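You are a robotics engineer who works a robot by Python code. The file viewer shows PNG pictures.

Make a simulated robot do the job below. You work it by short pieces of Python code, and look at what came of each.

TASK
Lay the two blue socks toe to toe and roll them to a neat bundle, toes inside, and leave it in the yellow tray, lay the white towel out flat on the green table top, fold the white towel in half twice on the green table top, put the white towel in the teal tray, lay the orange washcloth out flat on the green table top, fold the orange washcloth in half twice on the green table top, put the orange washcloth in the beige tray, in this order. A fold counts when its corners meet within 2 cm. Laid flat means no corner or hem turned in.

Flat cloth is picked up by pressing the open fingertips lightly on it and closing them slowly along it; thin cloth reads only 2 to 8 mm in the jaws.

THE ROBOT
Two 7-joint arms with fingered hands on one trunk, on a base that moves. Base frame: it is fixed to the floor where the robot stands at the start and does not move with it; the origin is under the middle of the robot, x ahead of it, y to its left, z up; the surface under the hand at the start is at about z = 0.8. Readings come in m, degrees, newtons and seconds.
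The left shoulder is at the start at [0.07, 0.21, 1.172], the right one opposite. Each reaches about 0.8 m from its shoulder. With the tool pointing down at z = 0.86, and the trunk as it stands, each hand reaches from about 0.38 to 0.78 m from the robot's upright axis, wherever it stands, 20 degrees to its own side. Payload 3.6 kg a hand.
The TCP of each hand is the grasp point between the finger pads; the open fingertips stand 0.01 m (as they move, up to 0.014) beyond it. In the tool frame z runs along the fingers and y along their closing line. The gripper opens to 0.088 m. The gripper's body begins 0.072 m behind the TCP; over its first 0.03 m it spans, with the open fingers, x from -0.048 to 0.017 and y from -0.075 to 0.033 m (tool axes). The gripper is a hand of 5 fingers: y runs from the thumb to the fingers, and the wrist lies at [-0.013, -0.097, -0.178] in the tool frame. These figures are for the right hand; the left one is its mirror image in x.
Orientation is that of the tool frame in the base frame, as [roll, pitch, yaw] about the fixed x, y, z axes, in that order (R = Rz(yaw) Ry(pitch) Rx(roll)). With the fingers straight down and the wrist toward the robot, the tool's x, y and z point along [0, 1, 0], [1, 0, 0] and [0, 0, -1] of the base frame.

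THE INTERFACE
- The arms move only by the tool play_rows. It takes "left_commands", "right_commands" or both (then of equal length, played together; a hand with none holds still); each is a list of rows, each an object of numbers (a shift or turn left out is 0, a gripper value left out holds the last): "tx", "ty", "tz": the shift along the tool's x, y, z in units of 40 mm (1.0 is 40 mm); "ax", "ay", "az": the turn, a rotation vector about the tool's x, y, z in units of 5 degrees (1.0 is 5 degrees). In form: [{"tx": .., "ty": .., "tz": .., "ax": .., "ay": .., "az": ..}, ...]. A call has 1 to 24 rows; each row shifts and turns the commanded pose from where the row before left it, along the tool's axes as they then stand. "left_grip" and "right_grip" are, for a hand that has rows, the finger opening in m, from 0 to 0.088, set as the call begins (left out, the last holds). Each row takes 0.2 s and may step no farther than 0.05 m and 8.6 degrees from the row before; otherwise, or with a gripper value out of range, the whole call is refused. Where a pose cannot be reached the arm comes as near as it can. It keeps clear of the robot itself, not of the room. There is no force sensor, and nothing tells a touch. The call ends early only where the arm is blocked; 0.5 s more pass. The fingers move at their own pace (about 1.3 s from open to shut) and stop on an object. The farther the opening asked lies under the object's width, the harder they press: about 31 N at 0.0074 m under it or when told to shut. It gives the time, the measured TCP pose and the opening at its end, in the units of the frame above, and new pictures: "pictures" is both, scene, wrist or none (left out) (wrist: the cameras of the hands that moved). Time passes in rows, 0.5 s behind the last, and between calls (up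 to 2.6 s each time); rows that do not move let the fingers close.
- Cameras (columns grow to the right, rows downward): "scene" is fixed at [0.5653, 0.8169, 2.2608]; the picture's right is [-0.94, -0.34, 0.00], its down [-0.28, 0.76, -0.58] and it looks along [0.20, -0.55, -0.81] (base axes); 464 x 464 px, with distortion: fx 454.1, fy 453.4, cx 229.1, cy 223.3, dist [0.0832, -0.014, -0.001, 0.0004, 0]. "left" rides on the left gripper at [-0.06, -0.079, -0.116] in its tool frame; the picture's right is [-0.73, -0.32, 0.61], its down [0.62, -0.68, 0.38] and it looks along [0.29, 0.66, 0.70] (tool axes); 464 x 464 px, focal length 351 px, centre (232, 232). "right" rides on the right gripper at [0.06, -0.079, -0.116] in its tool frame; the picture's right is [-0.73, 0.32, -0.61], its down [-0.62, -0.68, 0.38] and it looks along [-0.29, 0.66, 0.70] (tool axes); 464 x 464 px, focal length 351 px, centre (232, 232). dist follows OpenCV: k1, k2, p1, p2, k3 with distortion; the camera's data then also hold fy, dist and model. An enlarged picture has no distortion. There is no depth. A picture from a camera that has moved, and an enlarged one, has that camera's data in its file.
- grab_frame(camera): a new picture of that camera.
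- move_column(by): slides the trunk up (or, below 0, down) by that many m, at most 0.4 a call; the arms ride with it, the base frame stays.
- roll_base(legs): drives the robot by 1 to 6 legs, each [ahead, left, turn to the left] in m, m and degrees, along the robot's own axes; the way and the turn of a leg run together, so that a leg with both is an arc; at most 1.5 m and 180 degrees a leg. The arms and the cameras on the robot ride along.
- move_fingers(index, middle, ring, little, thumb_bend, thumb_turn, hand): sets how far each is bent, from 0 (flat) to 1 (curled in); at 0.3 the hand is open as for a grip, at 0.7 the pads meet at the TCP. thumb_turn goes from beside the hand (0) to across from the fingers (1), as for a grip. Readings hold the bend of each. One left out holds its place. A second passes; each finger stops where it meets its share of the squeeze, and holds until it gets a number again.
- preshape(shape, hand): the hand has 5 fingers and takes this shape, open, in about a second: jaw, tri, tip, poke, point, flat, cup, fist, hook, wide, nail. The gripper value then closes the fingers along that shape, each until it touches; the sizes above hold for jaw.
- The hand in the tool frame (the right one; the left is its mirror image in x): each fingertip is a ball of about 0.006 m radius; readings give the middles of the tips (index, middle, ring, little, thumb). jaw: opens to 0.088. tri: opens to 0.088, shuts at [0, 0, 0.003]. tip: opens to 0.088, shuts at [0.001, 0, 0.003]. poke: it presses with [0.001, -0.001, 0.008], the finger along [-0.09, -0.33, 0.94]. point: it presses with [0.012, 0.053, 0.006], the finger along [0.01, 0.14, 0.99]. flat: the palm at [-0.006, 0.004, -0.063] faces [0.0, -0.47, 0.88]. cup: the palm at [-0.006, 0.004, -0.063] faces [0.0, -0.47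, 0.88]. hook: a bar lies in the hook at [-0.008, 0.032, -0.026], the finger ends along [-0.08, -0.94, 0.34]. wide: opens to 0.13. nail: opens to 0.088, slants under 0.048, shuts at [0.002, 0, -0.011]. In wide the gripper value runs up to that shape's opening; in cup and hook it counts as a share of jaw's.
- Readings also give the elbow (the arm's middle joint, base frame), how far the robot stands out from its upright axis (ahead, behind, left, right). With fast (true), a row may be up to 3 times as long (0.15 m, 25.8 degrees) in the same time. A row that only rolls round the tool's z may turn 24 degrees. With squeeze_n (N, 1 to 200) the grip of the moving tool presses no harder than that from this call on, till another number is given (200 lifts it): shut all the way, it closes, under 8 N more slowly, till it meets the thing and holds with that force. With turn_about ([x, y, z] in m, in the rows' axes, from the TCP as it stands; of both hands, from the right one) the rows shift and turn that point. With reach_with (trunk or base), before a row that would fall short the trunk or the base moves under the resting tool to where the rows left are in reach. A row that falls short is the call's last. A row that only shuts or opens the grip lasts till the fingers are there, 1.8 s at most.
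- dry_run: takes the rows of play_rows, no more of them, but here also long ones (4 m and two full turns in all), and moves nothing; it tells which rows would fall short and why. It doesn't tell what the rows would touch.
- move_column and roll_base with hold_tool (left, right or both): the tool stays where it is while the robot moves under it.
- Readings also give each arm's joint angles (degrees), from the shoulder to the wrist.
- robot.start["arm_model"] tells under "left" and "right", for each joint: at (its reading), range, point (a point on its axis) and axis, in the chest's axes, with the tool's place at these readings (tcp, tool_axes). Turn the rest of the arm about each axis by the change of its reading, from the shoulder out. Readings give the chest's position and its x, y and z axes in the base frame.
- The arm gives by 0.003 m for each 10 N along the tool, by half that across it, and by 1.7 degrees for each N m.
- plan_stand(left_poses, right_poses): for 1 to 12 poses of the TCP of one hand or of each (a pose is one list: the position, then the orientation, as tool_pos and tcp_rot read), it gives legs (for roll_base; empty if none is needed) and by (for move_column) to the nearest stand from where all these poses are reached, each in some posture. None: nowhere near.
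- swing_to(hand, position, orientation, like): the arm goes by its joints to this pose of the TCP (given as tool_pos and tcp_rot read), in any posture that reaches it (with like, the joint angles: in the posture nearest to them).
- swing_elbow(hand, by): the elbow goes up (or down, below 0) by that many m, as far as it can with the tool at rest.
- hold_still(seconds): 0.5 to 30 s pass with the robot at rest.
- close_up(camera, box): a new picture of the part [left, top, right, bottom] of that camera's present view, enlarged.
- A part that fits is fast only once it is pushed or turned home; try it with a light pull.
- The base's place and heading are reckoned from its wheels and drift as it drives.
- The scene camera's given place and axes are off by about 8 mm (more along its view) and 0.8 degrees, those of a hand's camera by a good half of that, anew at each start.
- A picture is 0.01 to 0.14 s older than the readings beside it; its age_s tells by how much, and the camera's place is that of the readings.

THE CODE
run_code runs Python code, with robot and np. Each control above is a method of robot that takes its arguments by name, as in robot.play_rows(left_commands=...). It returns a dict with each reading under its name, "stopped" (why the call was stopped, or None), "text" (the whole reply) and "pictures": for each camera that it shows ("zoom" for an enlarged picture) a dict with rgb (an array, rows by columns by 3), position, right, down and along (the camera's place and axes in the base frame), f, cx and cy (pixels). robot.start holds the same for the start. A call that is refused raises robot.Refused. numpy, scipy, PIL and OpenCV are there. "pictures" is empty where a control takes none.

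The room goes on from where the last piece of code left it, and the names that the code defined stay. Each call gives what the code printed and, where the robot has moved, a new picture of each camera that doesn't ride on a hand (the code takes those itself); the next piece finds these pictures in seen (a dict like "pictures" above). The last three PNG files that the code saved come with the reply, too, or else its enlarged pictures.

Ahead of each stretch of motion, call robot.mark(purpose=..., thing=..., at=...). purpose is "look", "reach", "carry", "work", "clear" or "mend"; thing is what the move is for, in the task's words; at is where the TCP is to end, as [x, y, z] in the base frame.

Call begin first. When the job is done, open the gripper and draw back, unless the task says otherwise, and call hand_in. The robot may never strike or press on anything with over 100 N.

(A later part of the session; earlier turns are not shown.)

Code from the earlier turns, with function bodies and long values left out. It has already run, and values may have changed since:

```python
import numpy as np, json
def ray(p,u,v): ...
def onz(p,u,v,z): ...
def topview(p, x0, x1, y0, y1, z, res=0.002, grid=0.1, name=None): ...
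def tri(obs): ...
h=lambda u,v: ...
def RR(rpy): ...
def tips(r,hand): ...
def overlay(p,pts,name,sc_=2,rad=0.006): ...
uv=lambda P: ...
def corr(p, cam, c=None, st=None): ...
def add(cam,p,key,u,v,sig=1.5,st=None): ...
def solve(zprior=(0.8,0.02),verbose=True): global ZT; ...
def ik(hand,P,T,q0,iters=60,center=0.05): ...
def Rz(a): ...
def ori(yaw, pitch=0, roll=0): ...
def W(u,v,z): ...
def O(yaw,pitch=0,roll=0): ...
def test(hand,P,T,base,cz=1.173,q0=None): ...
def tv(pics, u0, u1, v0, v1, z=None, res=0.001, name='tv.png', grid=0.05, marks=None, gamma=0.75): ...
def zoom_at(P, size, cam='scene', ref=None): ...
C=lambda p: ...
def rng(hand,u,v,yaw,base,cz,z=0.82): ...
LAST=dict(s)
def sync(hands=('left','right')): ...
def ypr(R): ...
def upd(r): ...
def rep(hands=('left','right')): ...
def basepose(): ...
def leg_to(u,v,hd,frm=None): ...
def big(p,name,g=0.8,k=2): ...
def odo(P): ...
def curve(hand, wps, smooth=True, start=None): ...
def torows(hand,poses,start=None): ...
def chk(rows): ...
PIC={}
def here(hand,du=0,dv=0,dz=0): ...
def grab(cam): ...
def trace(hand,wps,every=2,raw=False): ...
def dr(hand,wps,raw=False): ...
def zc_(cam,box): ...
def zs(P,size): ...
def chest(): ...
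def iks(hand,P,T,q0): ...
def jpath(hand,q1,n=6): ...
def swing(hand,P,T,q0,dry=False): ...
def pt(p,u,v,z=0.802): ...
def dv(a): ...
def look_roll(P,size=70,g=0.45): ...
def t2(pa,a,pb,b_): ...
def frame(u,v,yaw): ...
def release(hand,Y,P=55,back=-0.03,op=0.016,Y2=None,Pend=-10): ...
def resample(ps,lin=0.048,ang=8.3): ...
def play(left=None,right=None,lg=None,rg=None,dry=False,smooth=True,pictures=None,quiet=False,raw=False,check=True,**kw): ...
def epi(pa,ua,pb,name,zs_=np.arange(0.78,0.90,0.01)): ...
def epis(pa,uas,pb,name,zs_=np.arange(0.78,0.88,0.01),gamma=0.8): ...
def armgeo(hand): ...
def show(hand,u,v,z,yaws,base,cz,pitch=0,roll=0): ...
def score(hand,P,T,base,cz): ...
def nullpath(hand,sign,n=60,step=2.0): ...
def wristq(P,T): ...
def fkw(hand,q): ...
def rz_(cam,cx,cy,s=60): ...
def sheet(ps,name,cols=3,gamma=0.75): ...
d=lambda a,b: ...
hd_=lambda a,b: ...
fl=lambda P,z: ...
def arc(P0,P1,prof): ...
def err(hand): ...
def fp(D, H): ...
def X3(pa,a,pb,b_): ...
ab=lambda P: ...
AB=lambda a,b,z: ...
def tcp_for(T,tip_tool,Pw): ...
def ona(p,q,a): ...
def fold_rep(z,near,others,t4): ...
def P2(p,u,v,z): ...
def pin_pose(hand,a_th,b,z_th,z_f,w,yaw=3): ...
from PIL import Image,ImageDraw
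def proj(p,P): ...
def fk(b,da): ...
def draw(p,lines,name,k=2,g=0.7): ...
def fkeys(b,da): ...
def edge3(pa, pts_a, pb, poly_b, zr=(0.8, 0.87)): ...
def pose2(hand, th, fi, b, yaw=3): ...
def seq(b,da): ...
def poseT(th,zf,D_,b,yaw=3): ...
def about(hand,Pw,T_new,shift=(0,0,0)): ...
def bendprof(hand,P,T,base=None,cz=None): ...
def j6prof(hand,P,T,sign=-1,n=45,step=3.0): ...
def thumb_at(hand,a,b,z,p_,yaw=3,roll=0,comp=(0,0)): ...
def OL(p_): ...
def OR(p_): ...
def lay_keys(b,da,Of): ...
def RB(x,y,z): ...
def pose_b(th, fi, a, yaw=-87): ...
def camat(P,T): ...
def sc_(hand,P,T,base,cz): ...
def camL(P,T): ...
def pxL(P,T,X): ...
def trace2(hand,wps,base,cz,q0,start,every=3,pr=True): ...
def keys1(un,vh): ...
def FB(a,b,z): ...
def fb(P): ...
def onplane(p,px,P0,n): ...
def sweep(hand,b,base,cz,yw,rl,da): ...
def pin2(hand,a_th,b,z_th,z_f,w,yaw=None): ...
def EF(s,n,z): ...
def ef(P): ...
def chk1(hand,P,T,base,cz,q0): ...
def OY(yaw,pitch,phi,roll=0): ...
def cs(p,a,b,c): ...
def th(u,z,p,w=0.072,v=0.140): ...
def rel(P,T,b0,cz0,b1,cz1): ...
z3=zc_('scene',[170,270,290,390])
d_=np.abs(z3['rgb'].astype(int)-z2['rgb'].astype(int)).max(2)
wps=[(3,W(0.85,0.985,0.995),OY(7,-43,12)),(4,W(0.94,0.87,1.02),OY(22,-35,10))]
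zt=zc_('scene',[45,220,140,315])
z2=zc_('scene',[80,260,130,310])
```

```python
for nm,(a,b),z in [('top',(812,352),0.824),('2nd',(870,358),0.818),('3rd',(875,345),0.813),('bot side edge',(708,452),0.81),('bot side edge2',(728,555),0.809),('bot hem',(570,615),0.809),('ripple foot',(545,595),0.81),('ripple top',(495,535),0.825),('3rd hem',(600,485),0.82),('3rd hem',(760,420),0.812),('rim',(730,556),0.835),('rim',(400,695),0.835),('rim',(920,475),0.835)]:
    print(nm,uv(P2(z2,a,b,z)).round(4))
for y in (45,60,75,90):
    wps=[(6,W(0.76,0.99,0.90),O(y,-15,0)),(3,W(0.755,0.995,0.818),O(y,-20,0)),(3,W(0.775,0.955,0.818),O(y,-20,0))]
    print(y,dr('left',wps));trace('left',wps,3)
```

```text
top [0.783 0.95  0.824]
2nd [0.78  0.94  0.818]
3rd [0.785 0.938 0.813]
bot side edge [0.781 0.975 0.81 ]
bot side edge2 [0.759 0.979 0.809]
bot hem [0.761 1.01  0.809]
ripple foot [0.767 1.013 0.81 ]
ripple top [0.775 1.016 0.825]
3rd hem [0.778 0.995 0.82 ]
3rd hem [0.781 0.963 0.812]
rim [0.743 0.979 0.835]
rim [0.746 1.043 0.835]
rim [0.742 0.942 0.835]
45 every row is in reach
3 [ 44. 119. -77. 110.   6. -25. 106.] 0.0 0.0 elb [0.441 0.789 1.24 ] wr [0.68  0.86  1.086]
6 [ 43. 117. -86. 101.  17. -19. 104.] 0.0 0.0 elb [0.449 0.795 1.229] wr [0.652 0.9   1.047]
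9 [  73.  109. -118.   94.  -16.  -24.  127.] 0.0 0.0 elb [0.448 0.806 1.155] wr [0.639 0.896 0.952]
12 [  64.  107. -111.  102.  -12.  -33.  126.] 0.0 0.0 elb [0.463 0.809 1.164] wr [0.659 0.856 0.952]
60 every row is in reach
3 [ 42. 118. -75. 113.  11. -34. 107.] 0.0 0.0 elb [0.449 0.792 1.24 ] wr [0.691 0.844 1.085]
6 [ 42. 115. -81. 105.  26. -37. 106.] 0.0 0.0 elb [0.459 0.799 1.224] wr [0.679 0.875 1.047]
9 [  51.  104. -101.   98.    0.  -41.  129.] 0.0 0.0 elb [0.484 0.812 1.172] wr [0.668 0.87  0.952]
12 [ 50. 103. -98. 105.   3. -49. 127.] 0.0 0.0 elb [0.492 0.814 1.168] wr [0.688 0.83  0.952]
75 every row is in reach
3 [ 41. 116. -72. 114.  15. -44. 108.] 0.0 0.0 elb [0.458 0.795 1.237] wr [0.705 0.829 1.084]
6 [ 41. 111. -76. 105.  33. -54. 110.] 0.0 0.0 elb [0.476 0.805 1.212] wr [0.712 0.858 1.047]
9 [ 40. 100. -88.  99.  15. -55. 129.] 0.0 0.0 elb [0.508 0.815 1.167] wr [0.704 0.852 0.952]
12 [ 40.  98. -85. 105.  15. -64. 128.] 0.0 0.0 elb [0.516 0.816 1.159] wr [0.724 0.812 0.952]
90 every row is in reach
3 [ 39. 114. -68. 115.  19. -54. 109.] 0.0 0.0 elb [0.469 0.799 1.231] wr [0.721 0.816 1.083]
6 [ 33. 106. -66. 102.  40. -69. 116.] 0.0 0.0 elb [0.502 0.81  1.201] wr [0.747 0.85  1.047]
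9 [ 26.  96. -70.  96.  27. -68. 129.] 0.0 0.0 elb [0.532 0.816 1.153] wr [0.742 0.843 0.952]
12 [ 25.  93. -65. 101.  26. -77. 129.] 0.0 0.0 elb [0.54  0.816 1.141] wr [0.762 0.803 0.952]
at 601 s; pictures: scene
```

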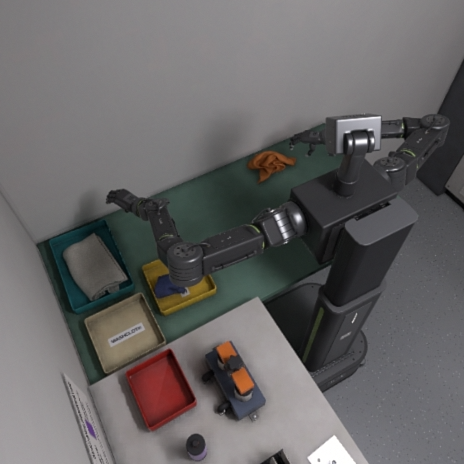

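```python
robot.mark(purpose='mend',thing='white towel',at=list(W(0.755,0.965,0.82)))
r=upd(robot.move_fingers(index=0.5,middle=0.05,ring=0.05,little=0.05,thumb_bend=0.15,thumb_turn=0.1,hand='left'))
print(np.array(LAST['left_fingertips']).round(4))
it=np.array(LAST['left_fingertips'])[0]
T=O(70,-20,0)
P=tcp_for(T,it,W(0.752,0.99,0.875))
print(uv(P));print([uv(P+T@np.array(t)).round(3) for t in LAST['left_fingertips']])
wps=[(4,W(0.83,0.93,0.96),O(50,-27,4)),(4,P,T)]
print(dr('left',wps));trace('left',wps,2)
```

```text
[[-0.0049  0.0279  0.0028]
 [ 0.0088  0.0704 -0.0036]
 [ 0.0266  0.0668 -0.0108]
 [ 0.0392  0.0477 -0.016 ]
 [-0.0326 -0.0598 -0.0081]]
[0.738 0.966 0.868]
[array([0.752, 0.99 , 0.875]), array([0.752, 1.03 , 0.896]), array([0.733, 1.031, 0.901]), array([0.715, 1.017, 0.899]), array([0.749, 0.9  , 0.855])]
every row is in reach
2 [ 37. 112. -61. 116.  10. -45. 101.] 0.0 0.0 elb [0.482 0.803 1.225] wr [0.745 0.795 1.096]
4 [ 40. 114. -70. 117.  13. -50. 107.] 0.0 0.0 elb [0.47  0.8   1.228] wr [0.719 0.805 1.075]
6 [ 43. 114. -80. 116.  13. -53. 115.] 0.0 0.0 elb [0.462 0.8   1.221] wr [0.694 0.817 1.043]
8 [ 46. 111. -90. 112.  13. -55. 124.] 0.0 0.0 elb [0.464 0.804 1.205] wr [0.674 0.828 1.002]
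at 602 s; pictures: scene
```

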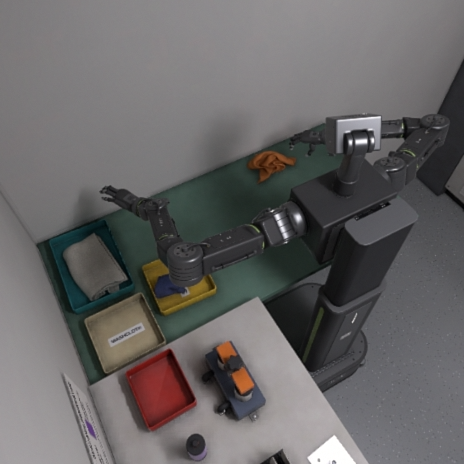

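```python
print(r['text'][:1500])
pl=grab('left');big(pl,'pl.png')
print({k:v for k,v in LAST.items() if 'bend' in k or 'finger' in k})
```

```text
time: 602.4
left_tool_pos: [1.2787, 0.0629, 1.0201]
left_tcp_rot: [144.5, -8.2, 77.8]
left_width: 0.0787
left_shape: fingers
left_bend: [0.5, 0.16, 0.15, 0.3, 0.21, 0.72]
left_fingertips: [[-0.0049, 0.0279, 0.0028], [0.0088, 0.0704, -0.0036], [0.0266, 0.0668, -0.0108], [0.0392, 0.0477, -0.016], [-0.0326, -0.0598, -0.0081]]
left_joint angles: [34.3, 106.8, -52.9, 113.5, 7.5, -38.6, 94.2]
left_elbow: [0.9018, 0.2923, 1.215]
right_tool_pos: [0.7885, -0.4676, 0.9508]
right_tcp_rot: [160.1, 0.0, 91.7]
right_width: 0.0512
right_shape: fingers
right_bend: [0.46, 0.45, 0.45, 0.47, 0.46, 1.0]
right_fingertips: [[0.005, 0.032, 0.0036], [-0.0098, 0.034, 0.0028], [-0.0228, 0.0332, 0.0012], [-0.0359, 0.0329, -0.0106], [-0.0013, -0.0338, 0.002]]
right_joint angles: [70.9, 74.2, -83.0, 135.0, 48.4, -33.9, 36.4]
right_elbow: [0.3549, -0.5625, 1.1156]
trunk travel left (down, up): [-0.686, 0.254]
robot x, y, heading: [0.5374, -0.0656, -39.9]
stands out: [0.54, 0.267, 0.626, 0.562]
chest position: [0.5405, -0.0676, 1.147]
chest axes: [[0.767, -0.6417, -0.0016], [0.6417, 0.767, -0.0006], [0.0016, -0.0006, 1.0]]
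{'left_bend': [0.5, 0.16, 0.15, 0.3, 0.21, 0.72], 'left_fingertips': [[-0.0049, 0.0279, 0.0028], [0.0088, 0.0704, -0.0036], [0.0266, 0.0668, -0.0108], [0.0392, 0.0477, -0.016], [-0.0326, -0.0598, -0.0081]], 'right_bend': [0.46, 0.45, 0.45, 0.47, 0.46, 1.0], 'right_fingertips': [[0.005, 0.032, 0.0036], [-0.0098, 0.034, 0.0028], [-0.0228, 0.0332, 0.0012], [-0.0359, 0.0329, -0.0106], [-0.0013, -0.0338, 0.002]]}
at 602 s; pictures: pl.png
```

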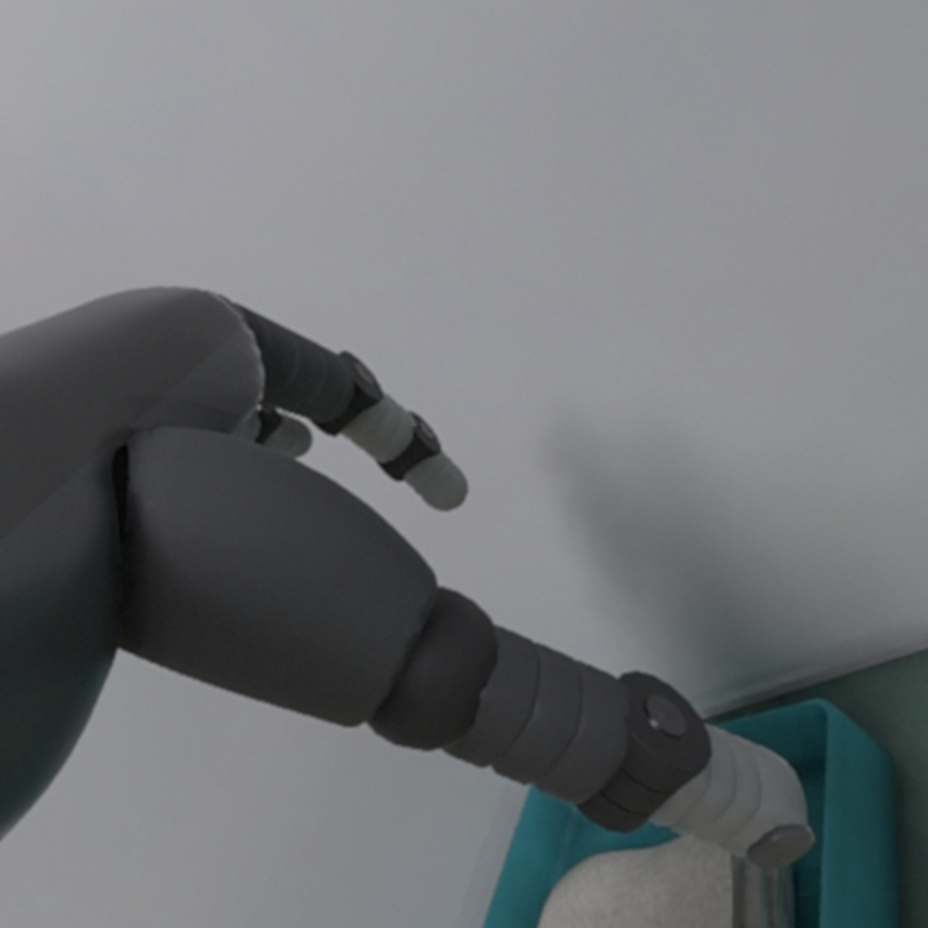

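```python
P=tcp_for(T,it,W(0.752,0.99,0.88))
play(left=[(5,W(0.83,0.93,0.965),O(50,-27,4)),(6,P,T)],pictures='wrist')
print(np.array(LAST['left_fingertips']).round(4));print([uv(t).round(3) for t in tips(LAST,'left')])
z3=zc_('scene',[75,245,140,310]);draw(z3,[([tips(LAST,'left')[i]],'red') for i in range(5)],'z2.png');draw(PIC['left'],[([tips(LAST,'left')[0]],'red'),([W(0.756,0.98,0.809),W(0.781,0.975,0.81),W(0.785,0.938,0.813)],'yellow'),([W(0.742,0.942,0.835),W(0.746,1.043,0.835)],'yellow')],'pl.png')
```

```text
t 605.3 stopped None base [0.454 0.295 0.1  ] chest z 1.147
  left [0.7365 0.9682 0.8726] [ 69.8 -20.1  -0.1] err mm [-1.6  2.1 -0.5] w 0.1073 q [37, 112, -84, 112, 13, -53, 128] elb [0.475 0.801 1.224] bend [0.5, 0.05, 0.05, 0.09, 0.08, 0.2] tipz [0.8796 0.9114 0.9135 0.9155 0.9111]
[[-0.0049  0.0279  0.0028]
 [ 0.0093  0.0843 -0.0105]
 [ 0.026   0.0771 -0.0154]
 [ 0.0434  0.0585 -0.0244]
 [-0.0861 -0.0428 -0.0565]]
[array([0.75 , 0.992, 0.88 ]), array([0.754, 1.042, 0.911]), array([0.735, 1.04 , 0.914]), array([0.712, 1.027, 0.916]), array([0.797, 0.883, 0.911])]
at 605 s; pictures: scene, z2.png, pl.png
```

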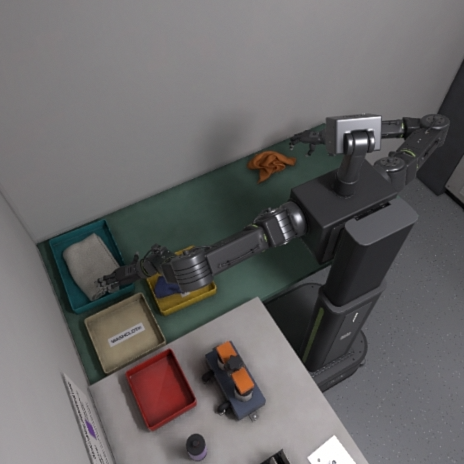

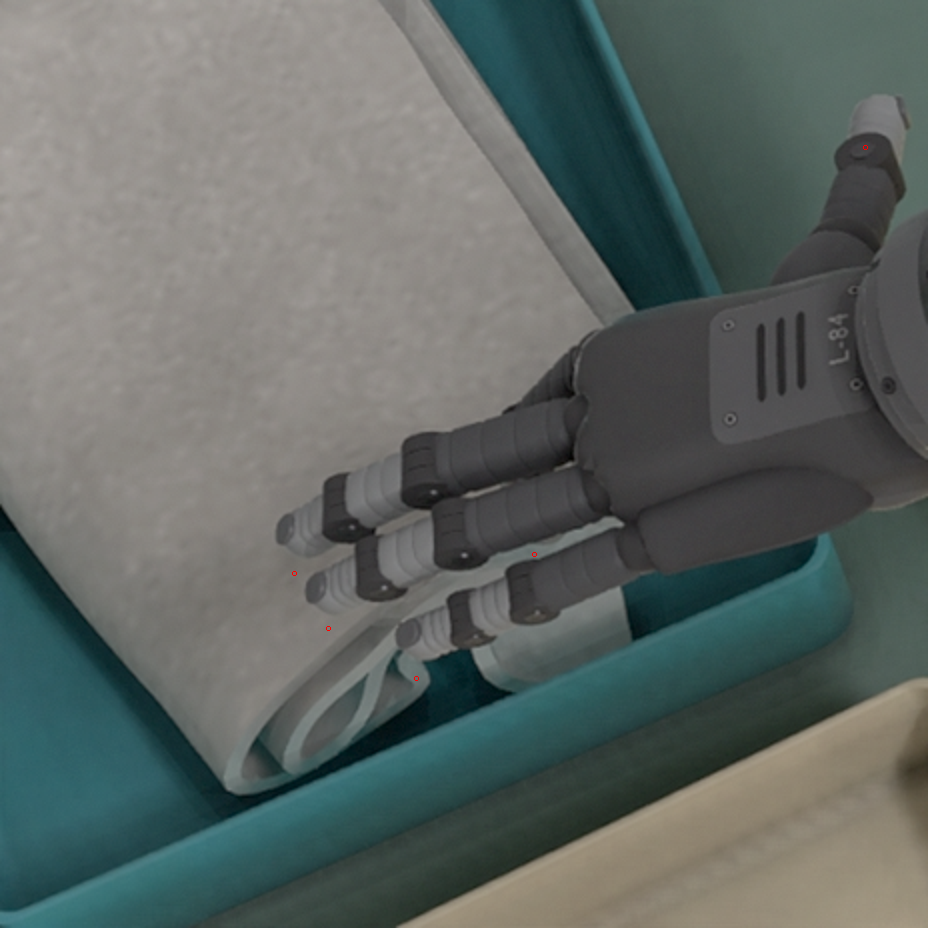

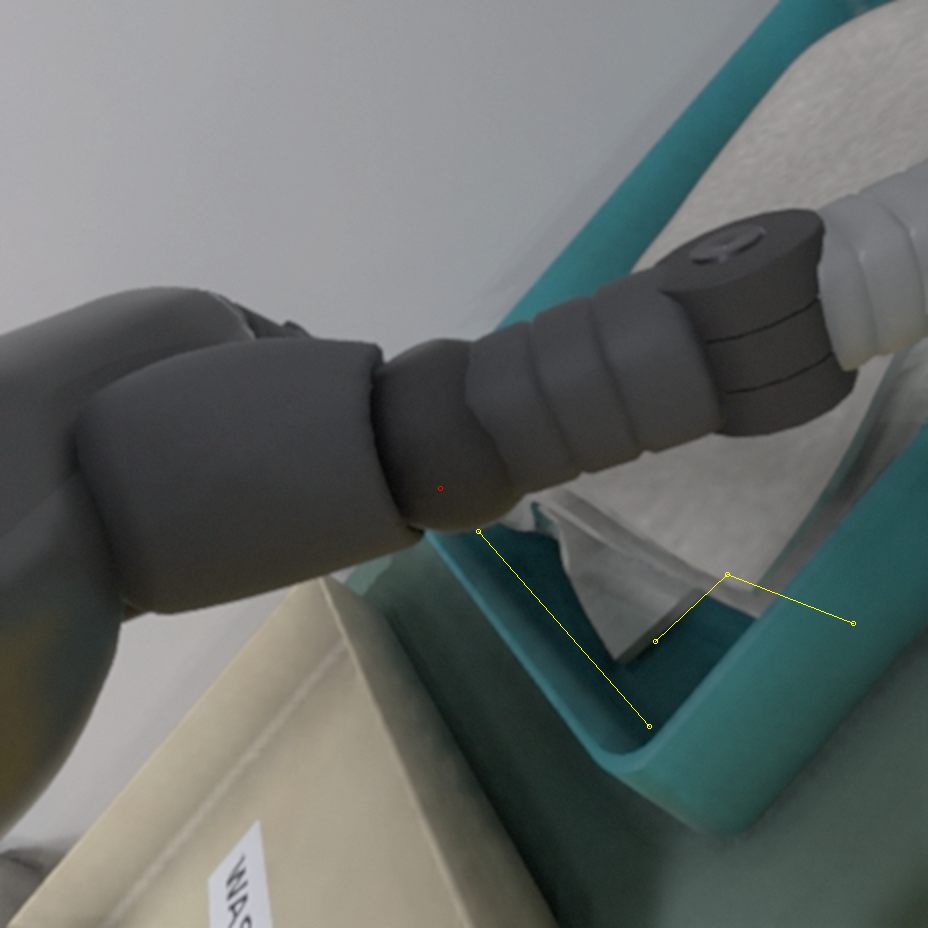

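```python
pl=PIC['left']
zz=zc_('left',[240,225,400,385]);big(zz,'zz.png')
for nm,(a,b),z in [('corner',(615,657),0.809),('side',(705,582),0.809),('hem',(565,565),0.809),('rim',(430,535),0.835),('rim',(598,755),0.835),('rim r',(650,760),0.835),('rim r',(900,460),0.835),('3rd hem',(757,612),0.813),('3rd hem',(650,565),0.816)]:
    print(nm,uv(P2(pl,a,b,z)).round(4))
for i,(a,b) in {1:(297,535),2:(328,592),3:(417,636)}.items():
    t=tips(LAST,'left')[i];print((uv(P2(z3,a,b,t[2]))-uv(t)).round(4))
```

```text
corner [0.746 0.987 0.809]
side [0.776 0.98  0.809]
hem [0.756 1.03  0.809]
rim [0.733 1.067 0.835]
rim [0.73  0.947 0.835]
rim r [0.738 0.937 0.835]
rim r [0.813 0.937 0.835]
3rd hem [0.776 0.958 0.813]
3rd hem [0.771 0.992 0.816]
[ 0.009 -0.004  0.   ]
[ 0.009 -0.003  0.   ]
[ 0.01  -0.004  0.   ]
at 605 s; pictures: zz.png
```

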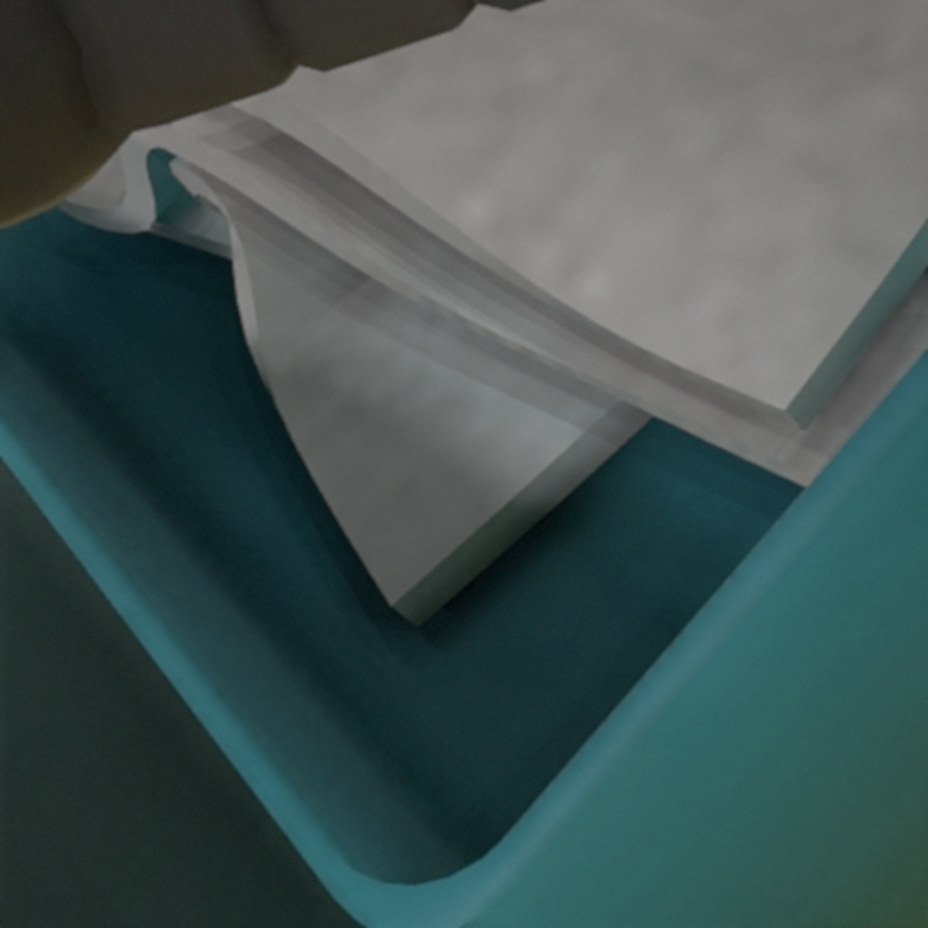

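```python
play(left=[(4,tcp_for(T,it,W(0.7535,0.9935,0.826)),T),(3,tcp_for(T,it,W(0.7535,0.9935,0.8135)),T)],pictures='wrist')
print([uv(t).round(4) for t in tips(LAST,'left')],LAST['left_fingertips'][0])
z3=zc_('scene',[85,260,135,310]);big(z3,'z2.png');big(PIC['left'],'pl.png')
```

```text
t 607.1 stopped None base [0.454 0.295 0.1  ] chest z 1.147
  left [0.7373 0.9711 0.8066] [ 69.8 -20.2   0. ] err mm [-2.3  1.5  0. ] w 0.11 q [36, 102, -90, 104, 5, -54, 137] elb [0.503 0.815 1.178] bend [0.5, 0.05, 0.05, 0.01, 0.13, 0.15] tipz [0.8136 0.8456 0.8477 0.8558 0.8502]
[array([0.751, 0.995, 0.814]), array([0.755, 1.045, 0.846]), array([0.736, 1.043, 0.848]), array([0.713, 1.032, 0.856]), array([0.8  , 0.886, 0.85 ])] [-0.0049, 0.0279, 0.0028]
at 607 s; pictures: scene, z2.png, pl.png
```

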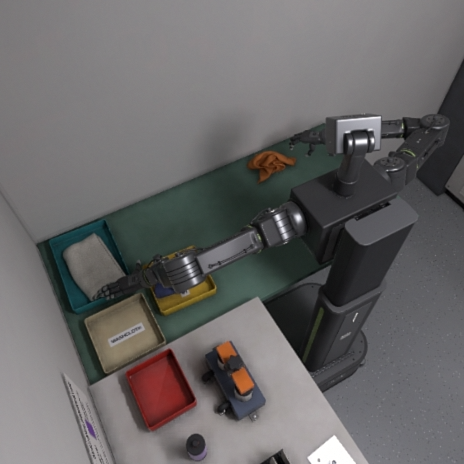

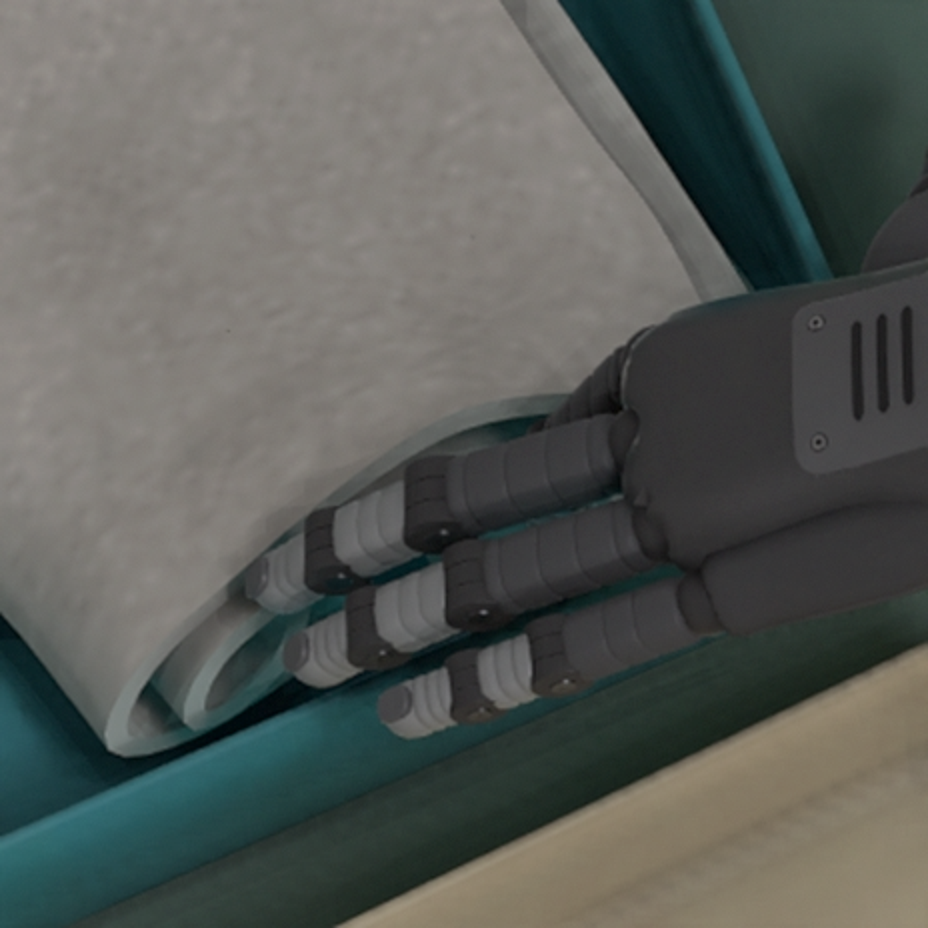

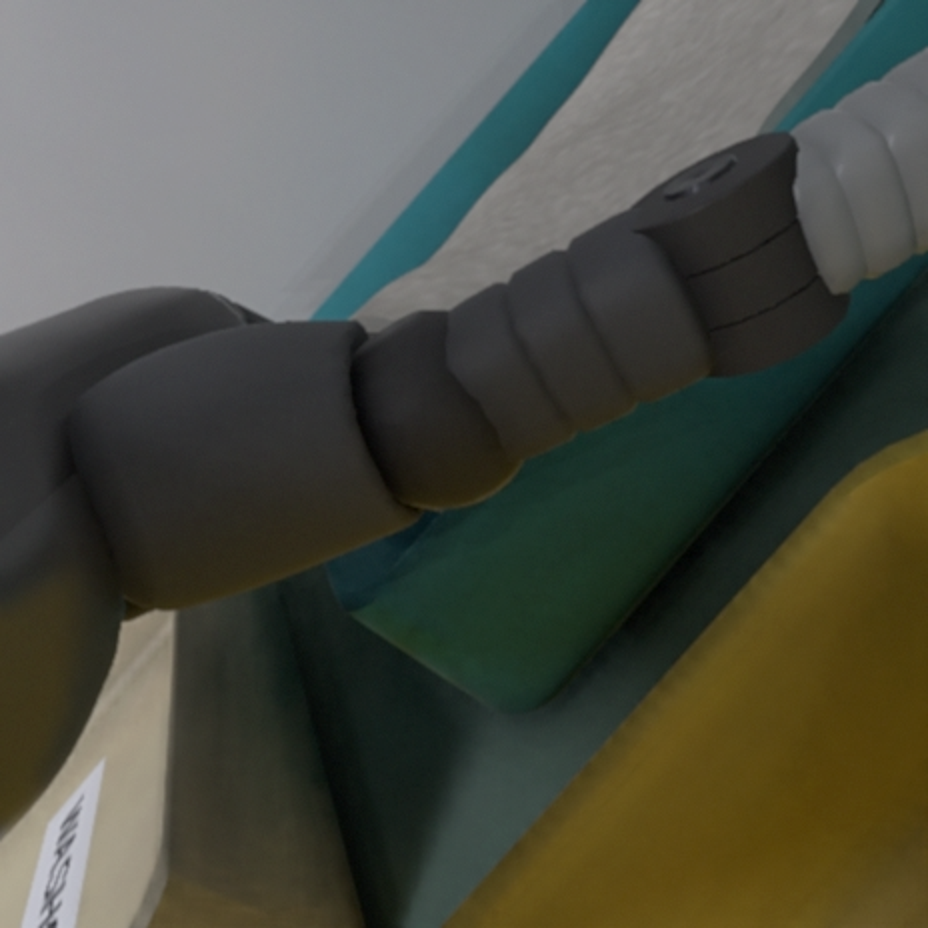

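```python
play(left=[(2,tcp_for(T,it,W(0.755,0.993,0.8115)),T)])
print([uv(t).round(4) for t in tips(LAST,'left')][0],LAST['left_fingertips'][0],LAST['left_bend'])
```

```text
t 607.7 stopped None base [0.454 0.295 0.1  ] chest z 1.148
  left [0.7397 0.9693 0.8057] [ 69.9 -20.2   0. ] err mm [-1.4  0.1  1.1] w 0.1104 q [36, 102, -90, 104, 5, -54, 137] elb [0.505 0.813 1.179] bend [0.5, 0.05, 0.05, 0.01, 0.13, 0.15] tipz [0.8133 0.8447 0.8468 0.8549 0.8493]
[0.754 0.994 0.813] [-0.0051, 0.0287, 0.0025] [0.5, 0.05, 0.05, 0.01, 0.13, 0.15]
at 608 s; pictures: scene
```

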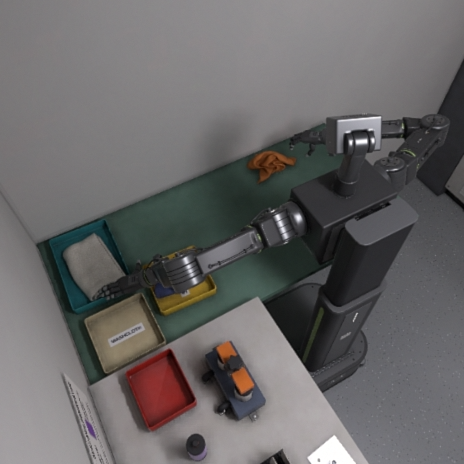

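```python
play(left=[(4,tcp_for(T,it,W(0.7615,0.974,0.8117)),T),(4,tcp_for(T,it,W(0.7705,0.956,0.8117)),T)])
print([uv(t).round(4) for t in tips(LAST,'left')][0],LAST['left_fingertips'][0])
play(left=[(2,tcp_for(T,it,W(0.766,0.958,0.822)),T),(4,tcp_for(T,it,W(0.757,0.965,0.89)),T)],pictures='wrist')
z3=zc_('scene',[80,260,130,310]);big(z3,'z2.png');big(PIC['left'],'pl.png')
```

```text
t 609.8 stopped None base [0.454 0.295 0.1  ] chest z 1.148
  left [0.7558 0.9326 0.8056] [ 69.9 -20.2   0. ] err mm [-0.8  0.5  0.8] w 0.1111 q [36, 100, -88, 110, 7, -62, 135] elb [0.51  0.812 1.168] bend [0.49, 0.05, 0.05, 0.01, 0.13, 0.15] tipz [0.8135 0.8446 0.8467 0.8548 0.8492]
[0.771 0.959 0.814] [-0.005, 0.0308, 0.0029]
t 611.5 stopped None base [0.454 0.295 0.1  ] chest z 1.1479
  left [0.7401 0.9424 0.8823] [ 69.8 -20.1   0. ] err mm [-3.   1.3 -0.8] w 0.1102 q [38, 113, -83, 118, 14, -58, 127] elb [0.472 0.797 1.224] bend [0.5, 0.05, 0.05, 0.01, 0.13, 0.15] tipz [0.8888 0.9211 0.9233 0.9314 0.926 ]
at 612 s; pictures: scene, z2.png, pl.png
```

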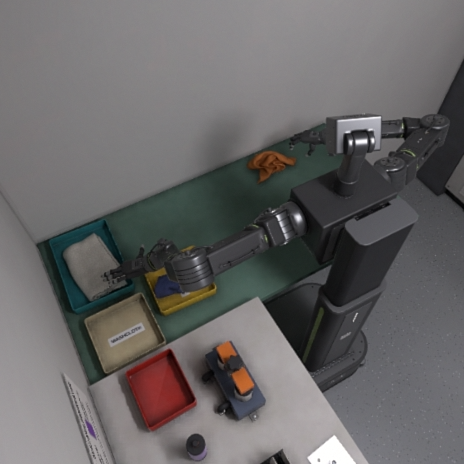

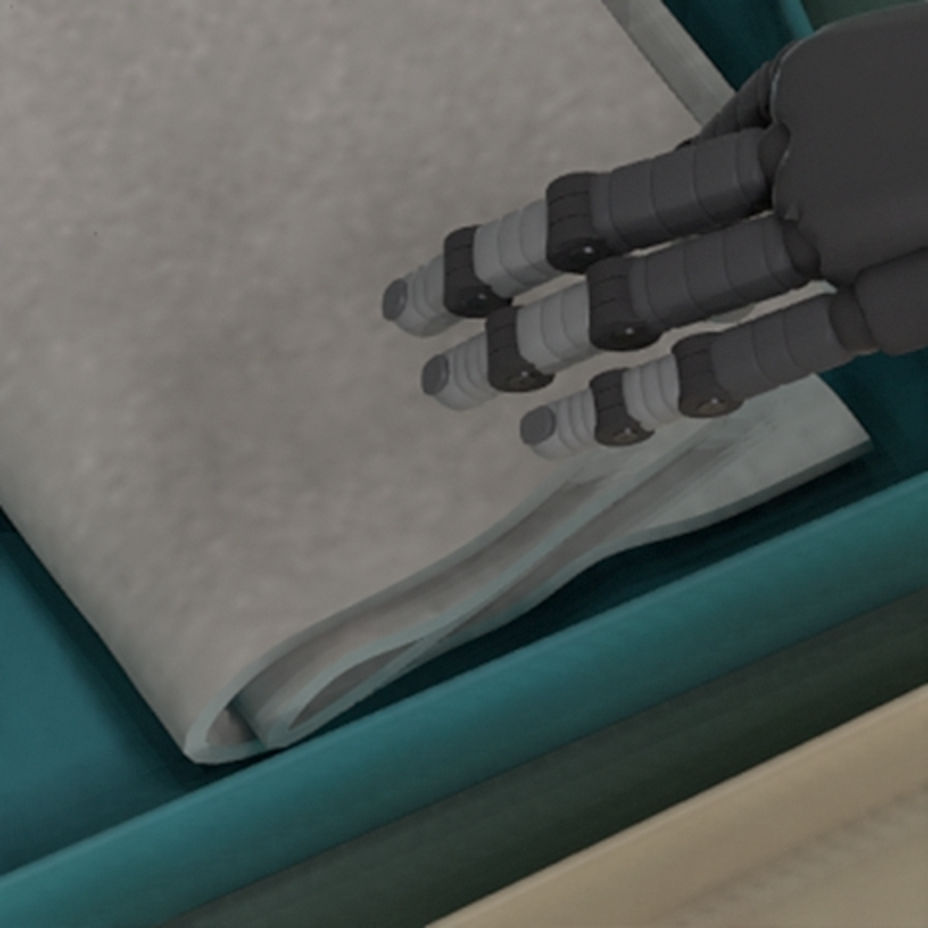

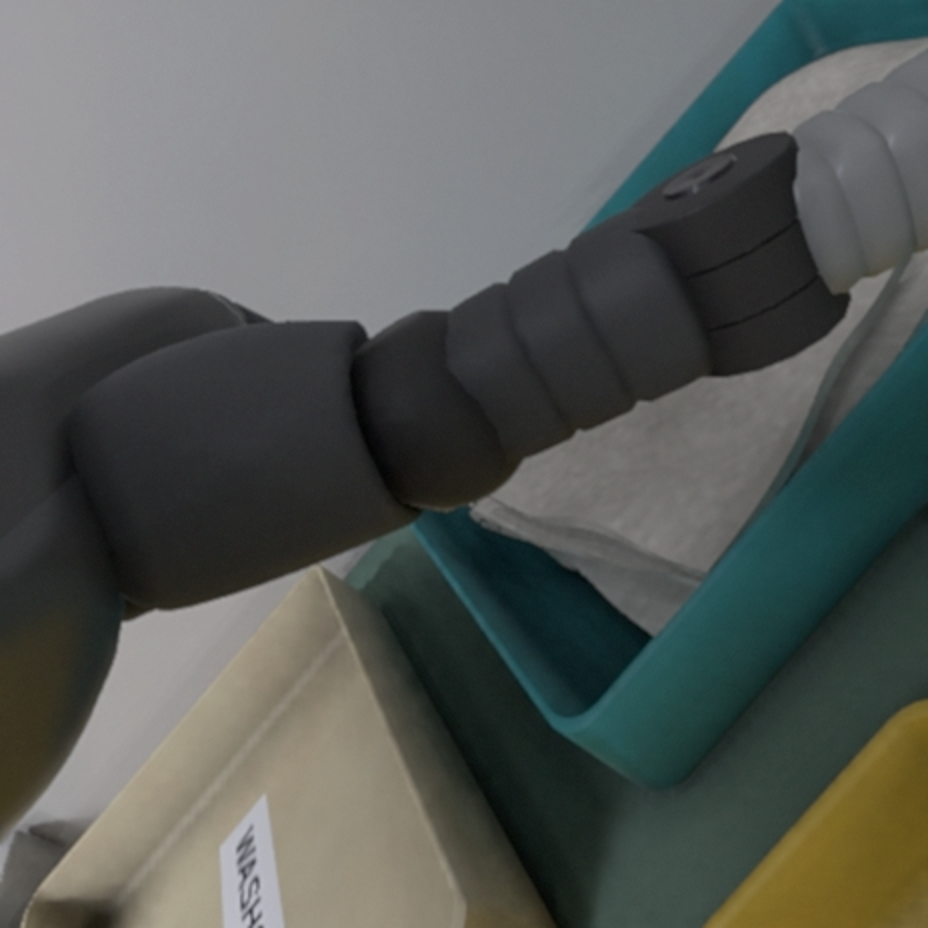

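```python
wps=[(5,W(0.80,0.84,0.98),O(55,-22,0))]
robot.mark(purpose='clear',thing='white towel',at=list(wps[-1][1]))
play(left=wps)
zt=zc_('scene',[45,220,140,315]);big(zt,'zt.png')
z3=zc_('scene',[95,260,135,300]);big(z3,'z2.png')
```

```text
t 613.2 stopped None base [0.454 0.295 0.1  ] chest z 1.148
  left [0.7982 0.8411 0.9812] [ 54.8 -22.    0.1] err mm [-1.8  1.1  1.2] w 0.1102 q [40, 120, -65, 136, 24, -64, 111] elb [0.45  0.785 1.258] bend [0.5, 0.05, 0.05, 0.01, 0.13, 0.15] tipz [0.9886 1.0225 1.0244 1.032  1.0228]
at 613 s; pictures: scene, zt.png, z2.png
```

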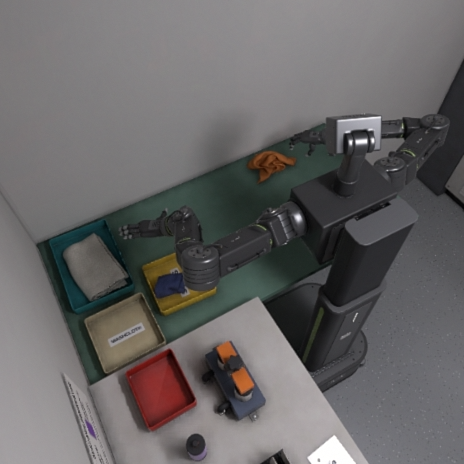

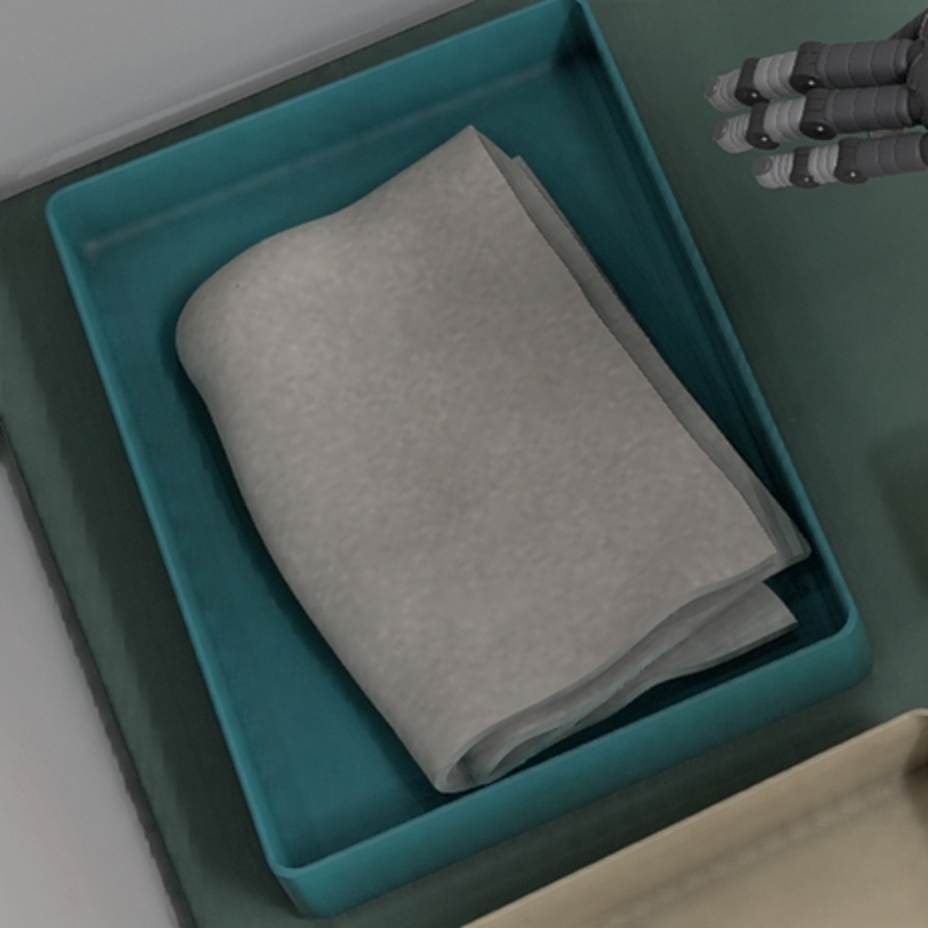

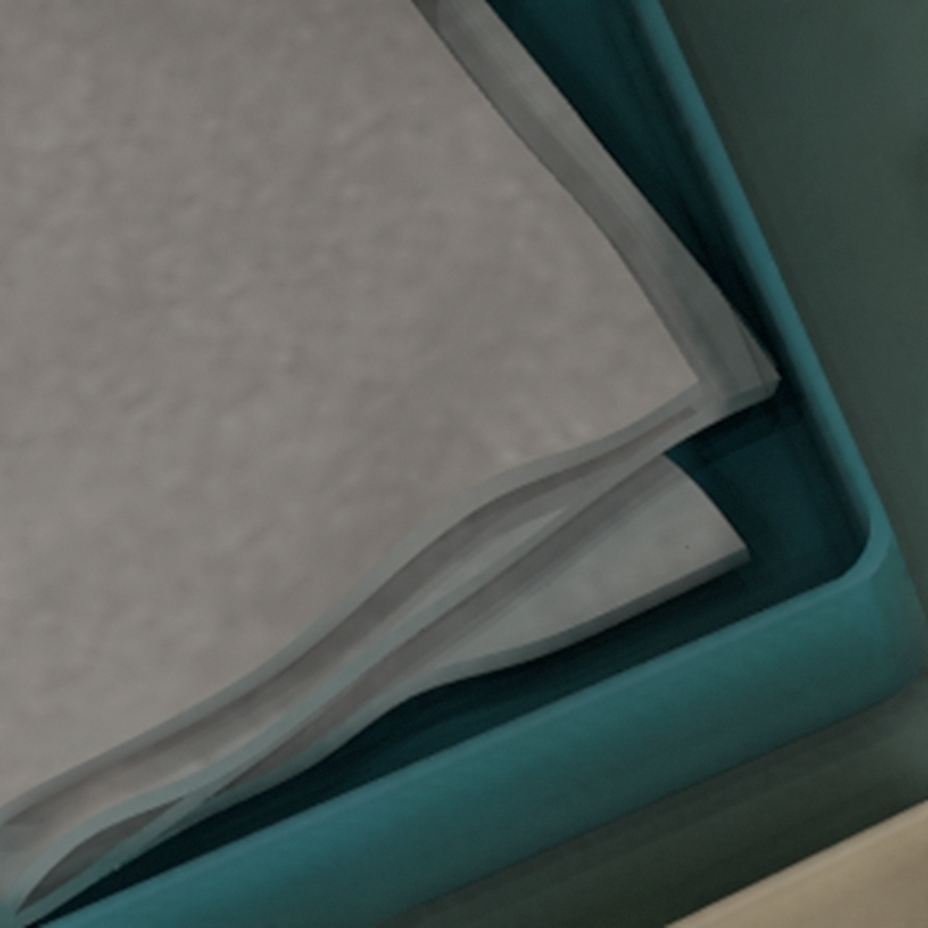

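```python
cs={nm:uv(P2(z3,a,b,z)) for nm,(a,b),z in [('top',(697,380),0.824),('2nd',(762,385),0.818),('3rd',(780,377),0.813),('bot',(747,546),0.8075)]}
for k,v in cs.items():print(k,v.round(4),[round(float(np.linalg.norm(v-w)),4) for w in cs.values()],[round(float(np.linalg.norm((v-w)[:2])),4) for w in cs.values()])
print(uv(P2(zt,472,126,0.83)),uv(P2(zt,520,157,0.812)))
z4=zc_('scene',[112,268,132,288]);big(z4,'z4.png',0.6)
```

```text
top [0.79  0.943 0.824] [0.0, 0.011, 0.0163, 0.0266] [0.0, 0.0092, 0.012, 0.0212]
2nd [0.788 0.934 0.818] [0.011, 0.0, 0.0066, 0.0246] [0.0092, 0.0, 0.0042, 0.0225]
3rd [0.791 0.931 0.813] [0.0163, 0.0066, 0.0, 0.0271] [0.012, 0.0042, 0.0, 0.0266]
bot [0.769 0.946 0.808] [0.0266, 0.0246, 0.0271, 0.0] [0.0212, 0.0225, 0.0266, 0.0]
[1.02  0.977 0.83 ] [1.01  0.965 0.812]
at 613 s; pictures: z4.png
```

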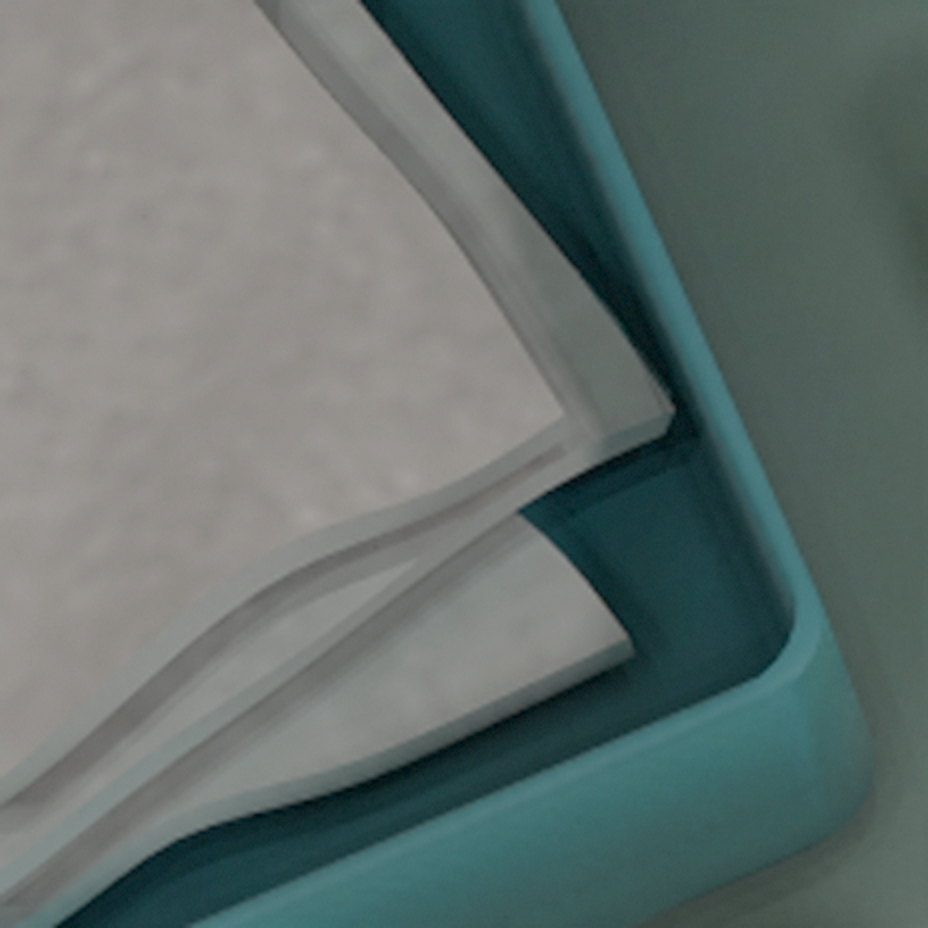

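```python
robot.mark(purpose='mend',thing='white towel',at=list(W(0.79,0.94,0.825)))
r=upd(robot.move_fingers(index=0.66,hand='left'))
it=np.array(LAST['left_fingertips'])[0];print(it)
T=O(68,-18,0)
wps=[(4,tcp_for(T,it,W(0.796,0.945,0.89)),T),(3,tcp_for(T,it,W(0.797,0.9445,0.84)),T)]
print([uv(wps[-1][1]+T@np.array(t)).round(3) for t in LAST['left_fingertips']])
play(left=wps,pictures='wrist')
print([uv(t).round(4) for t in tips(LAST,'left')][0],LAST['left_fingertips'][0])
z4=zc_('scene',[95,250,145,300]);draw(z4,[([tips(LAST,'left')[0]+W(0.0095,-0.004,0)],'red'),([W(0.805,0.9415,0.822)],'yellow')],'z4.png');big(PIC['left'],'pl.png')
```

```text
[-0.0048  0.0116  0.003 ]
[array([0.797, 0.944, 0.84 ]), array([0.808, 1.01 , 0.875]), array([0.79 , 1.009, 0.878]), array([0.767, 0.999, 0.887]), array([0.849, 0.85 , 0.885])]
t 616.2 stopped None base [0.454 0.295 0.1  ] chest z 1.148
  left [0.786  0.9355 0.8395] [ 67.8 -18.    0. ] err mm [-2.1  0.3  0.2] w 0.1013 q [36, 102, -79, 110, 15, -58, 124] elb [0.509 0.807 1.181] bend [0.66, 0.05, 0.05, 0.01, 0.13, 0.15] tipz [0.8395 0.8755 0.878  0.8868 0.8861]
[0.794 0.944 0.84 ] [-0.0045, 0.0106, 0.0034]
at 616 s; pictures: scene, z4.png, pl.png
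```

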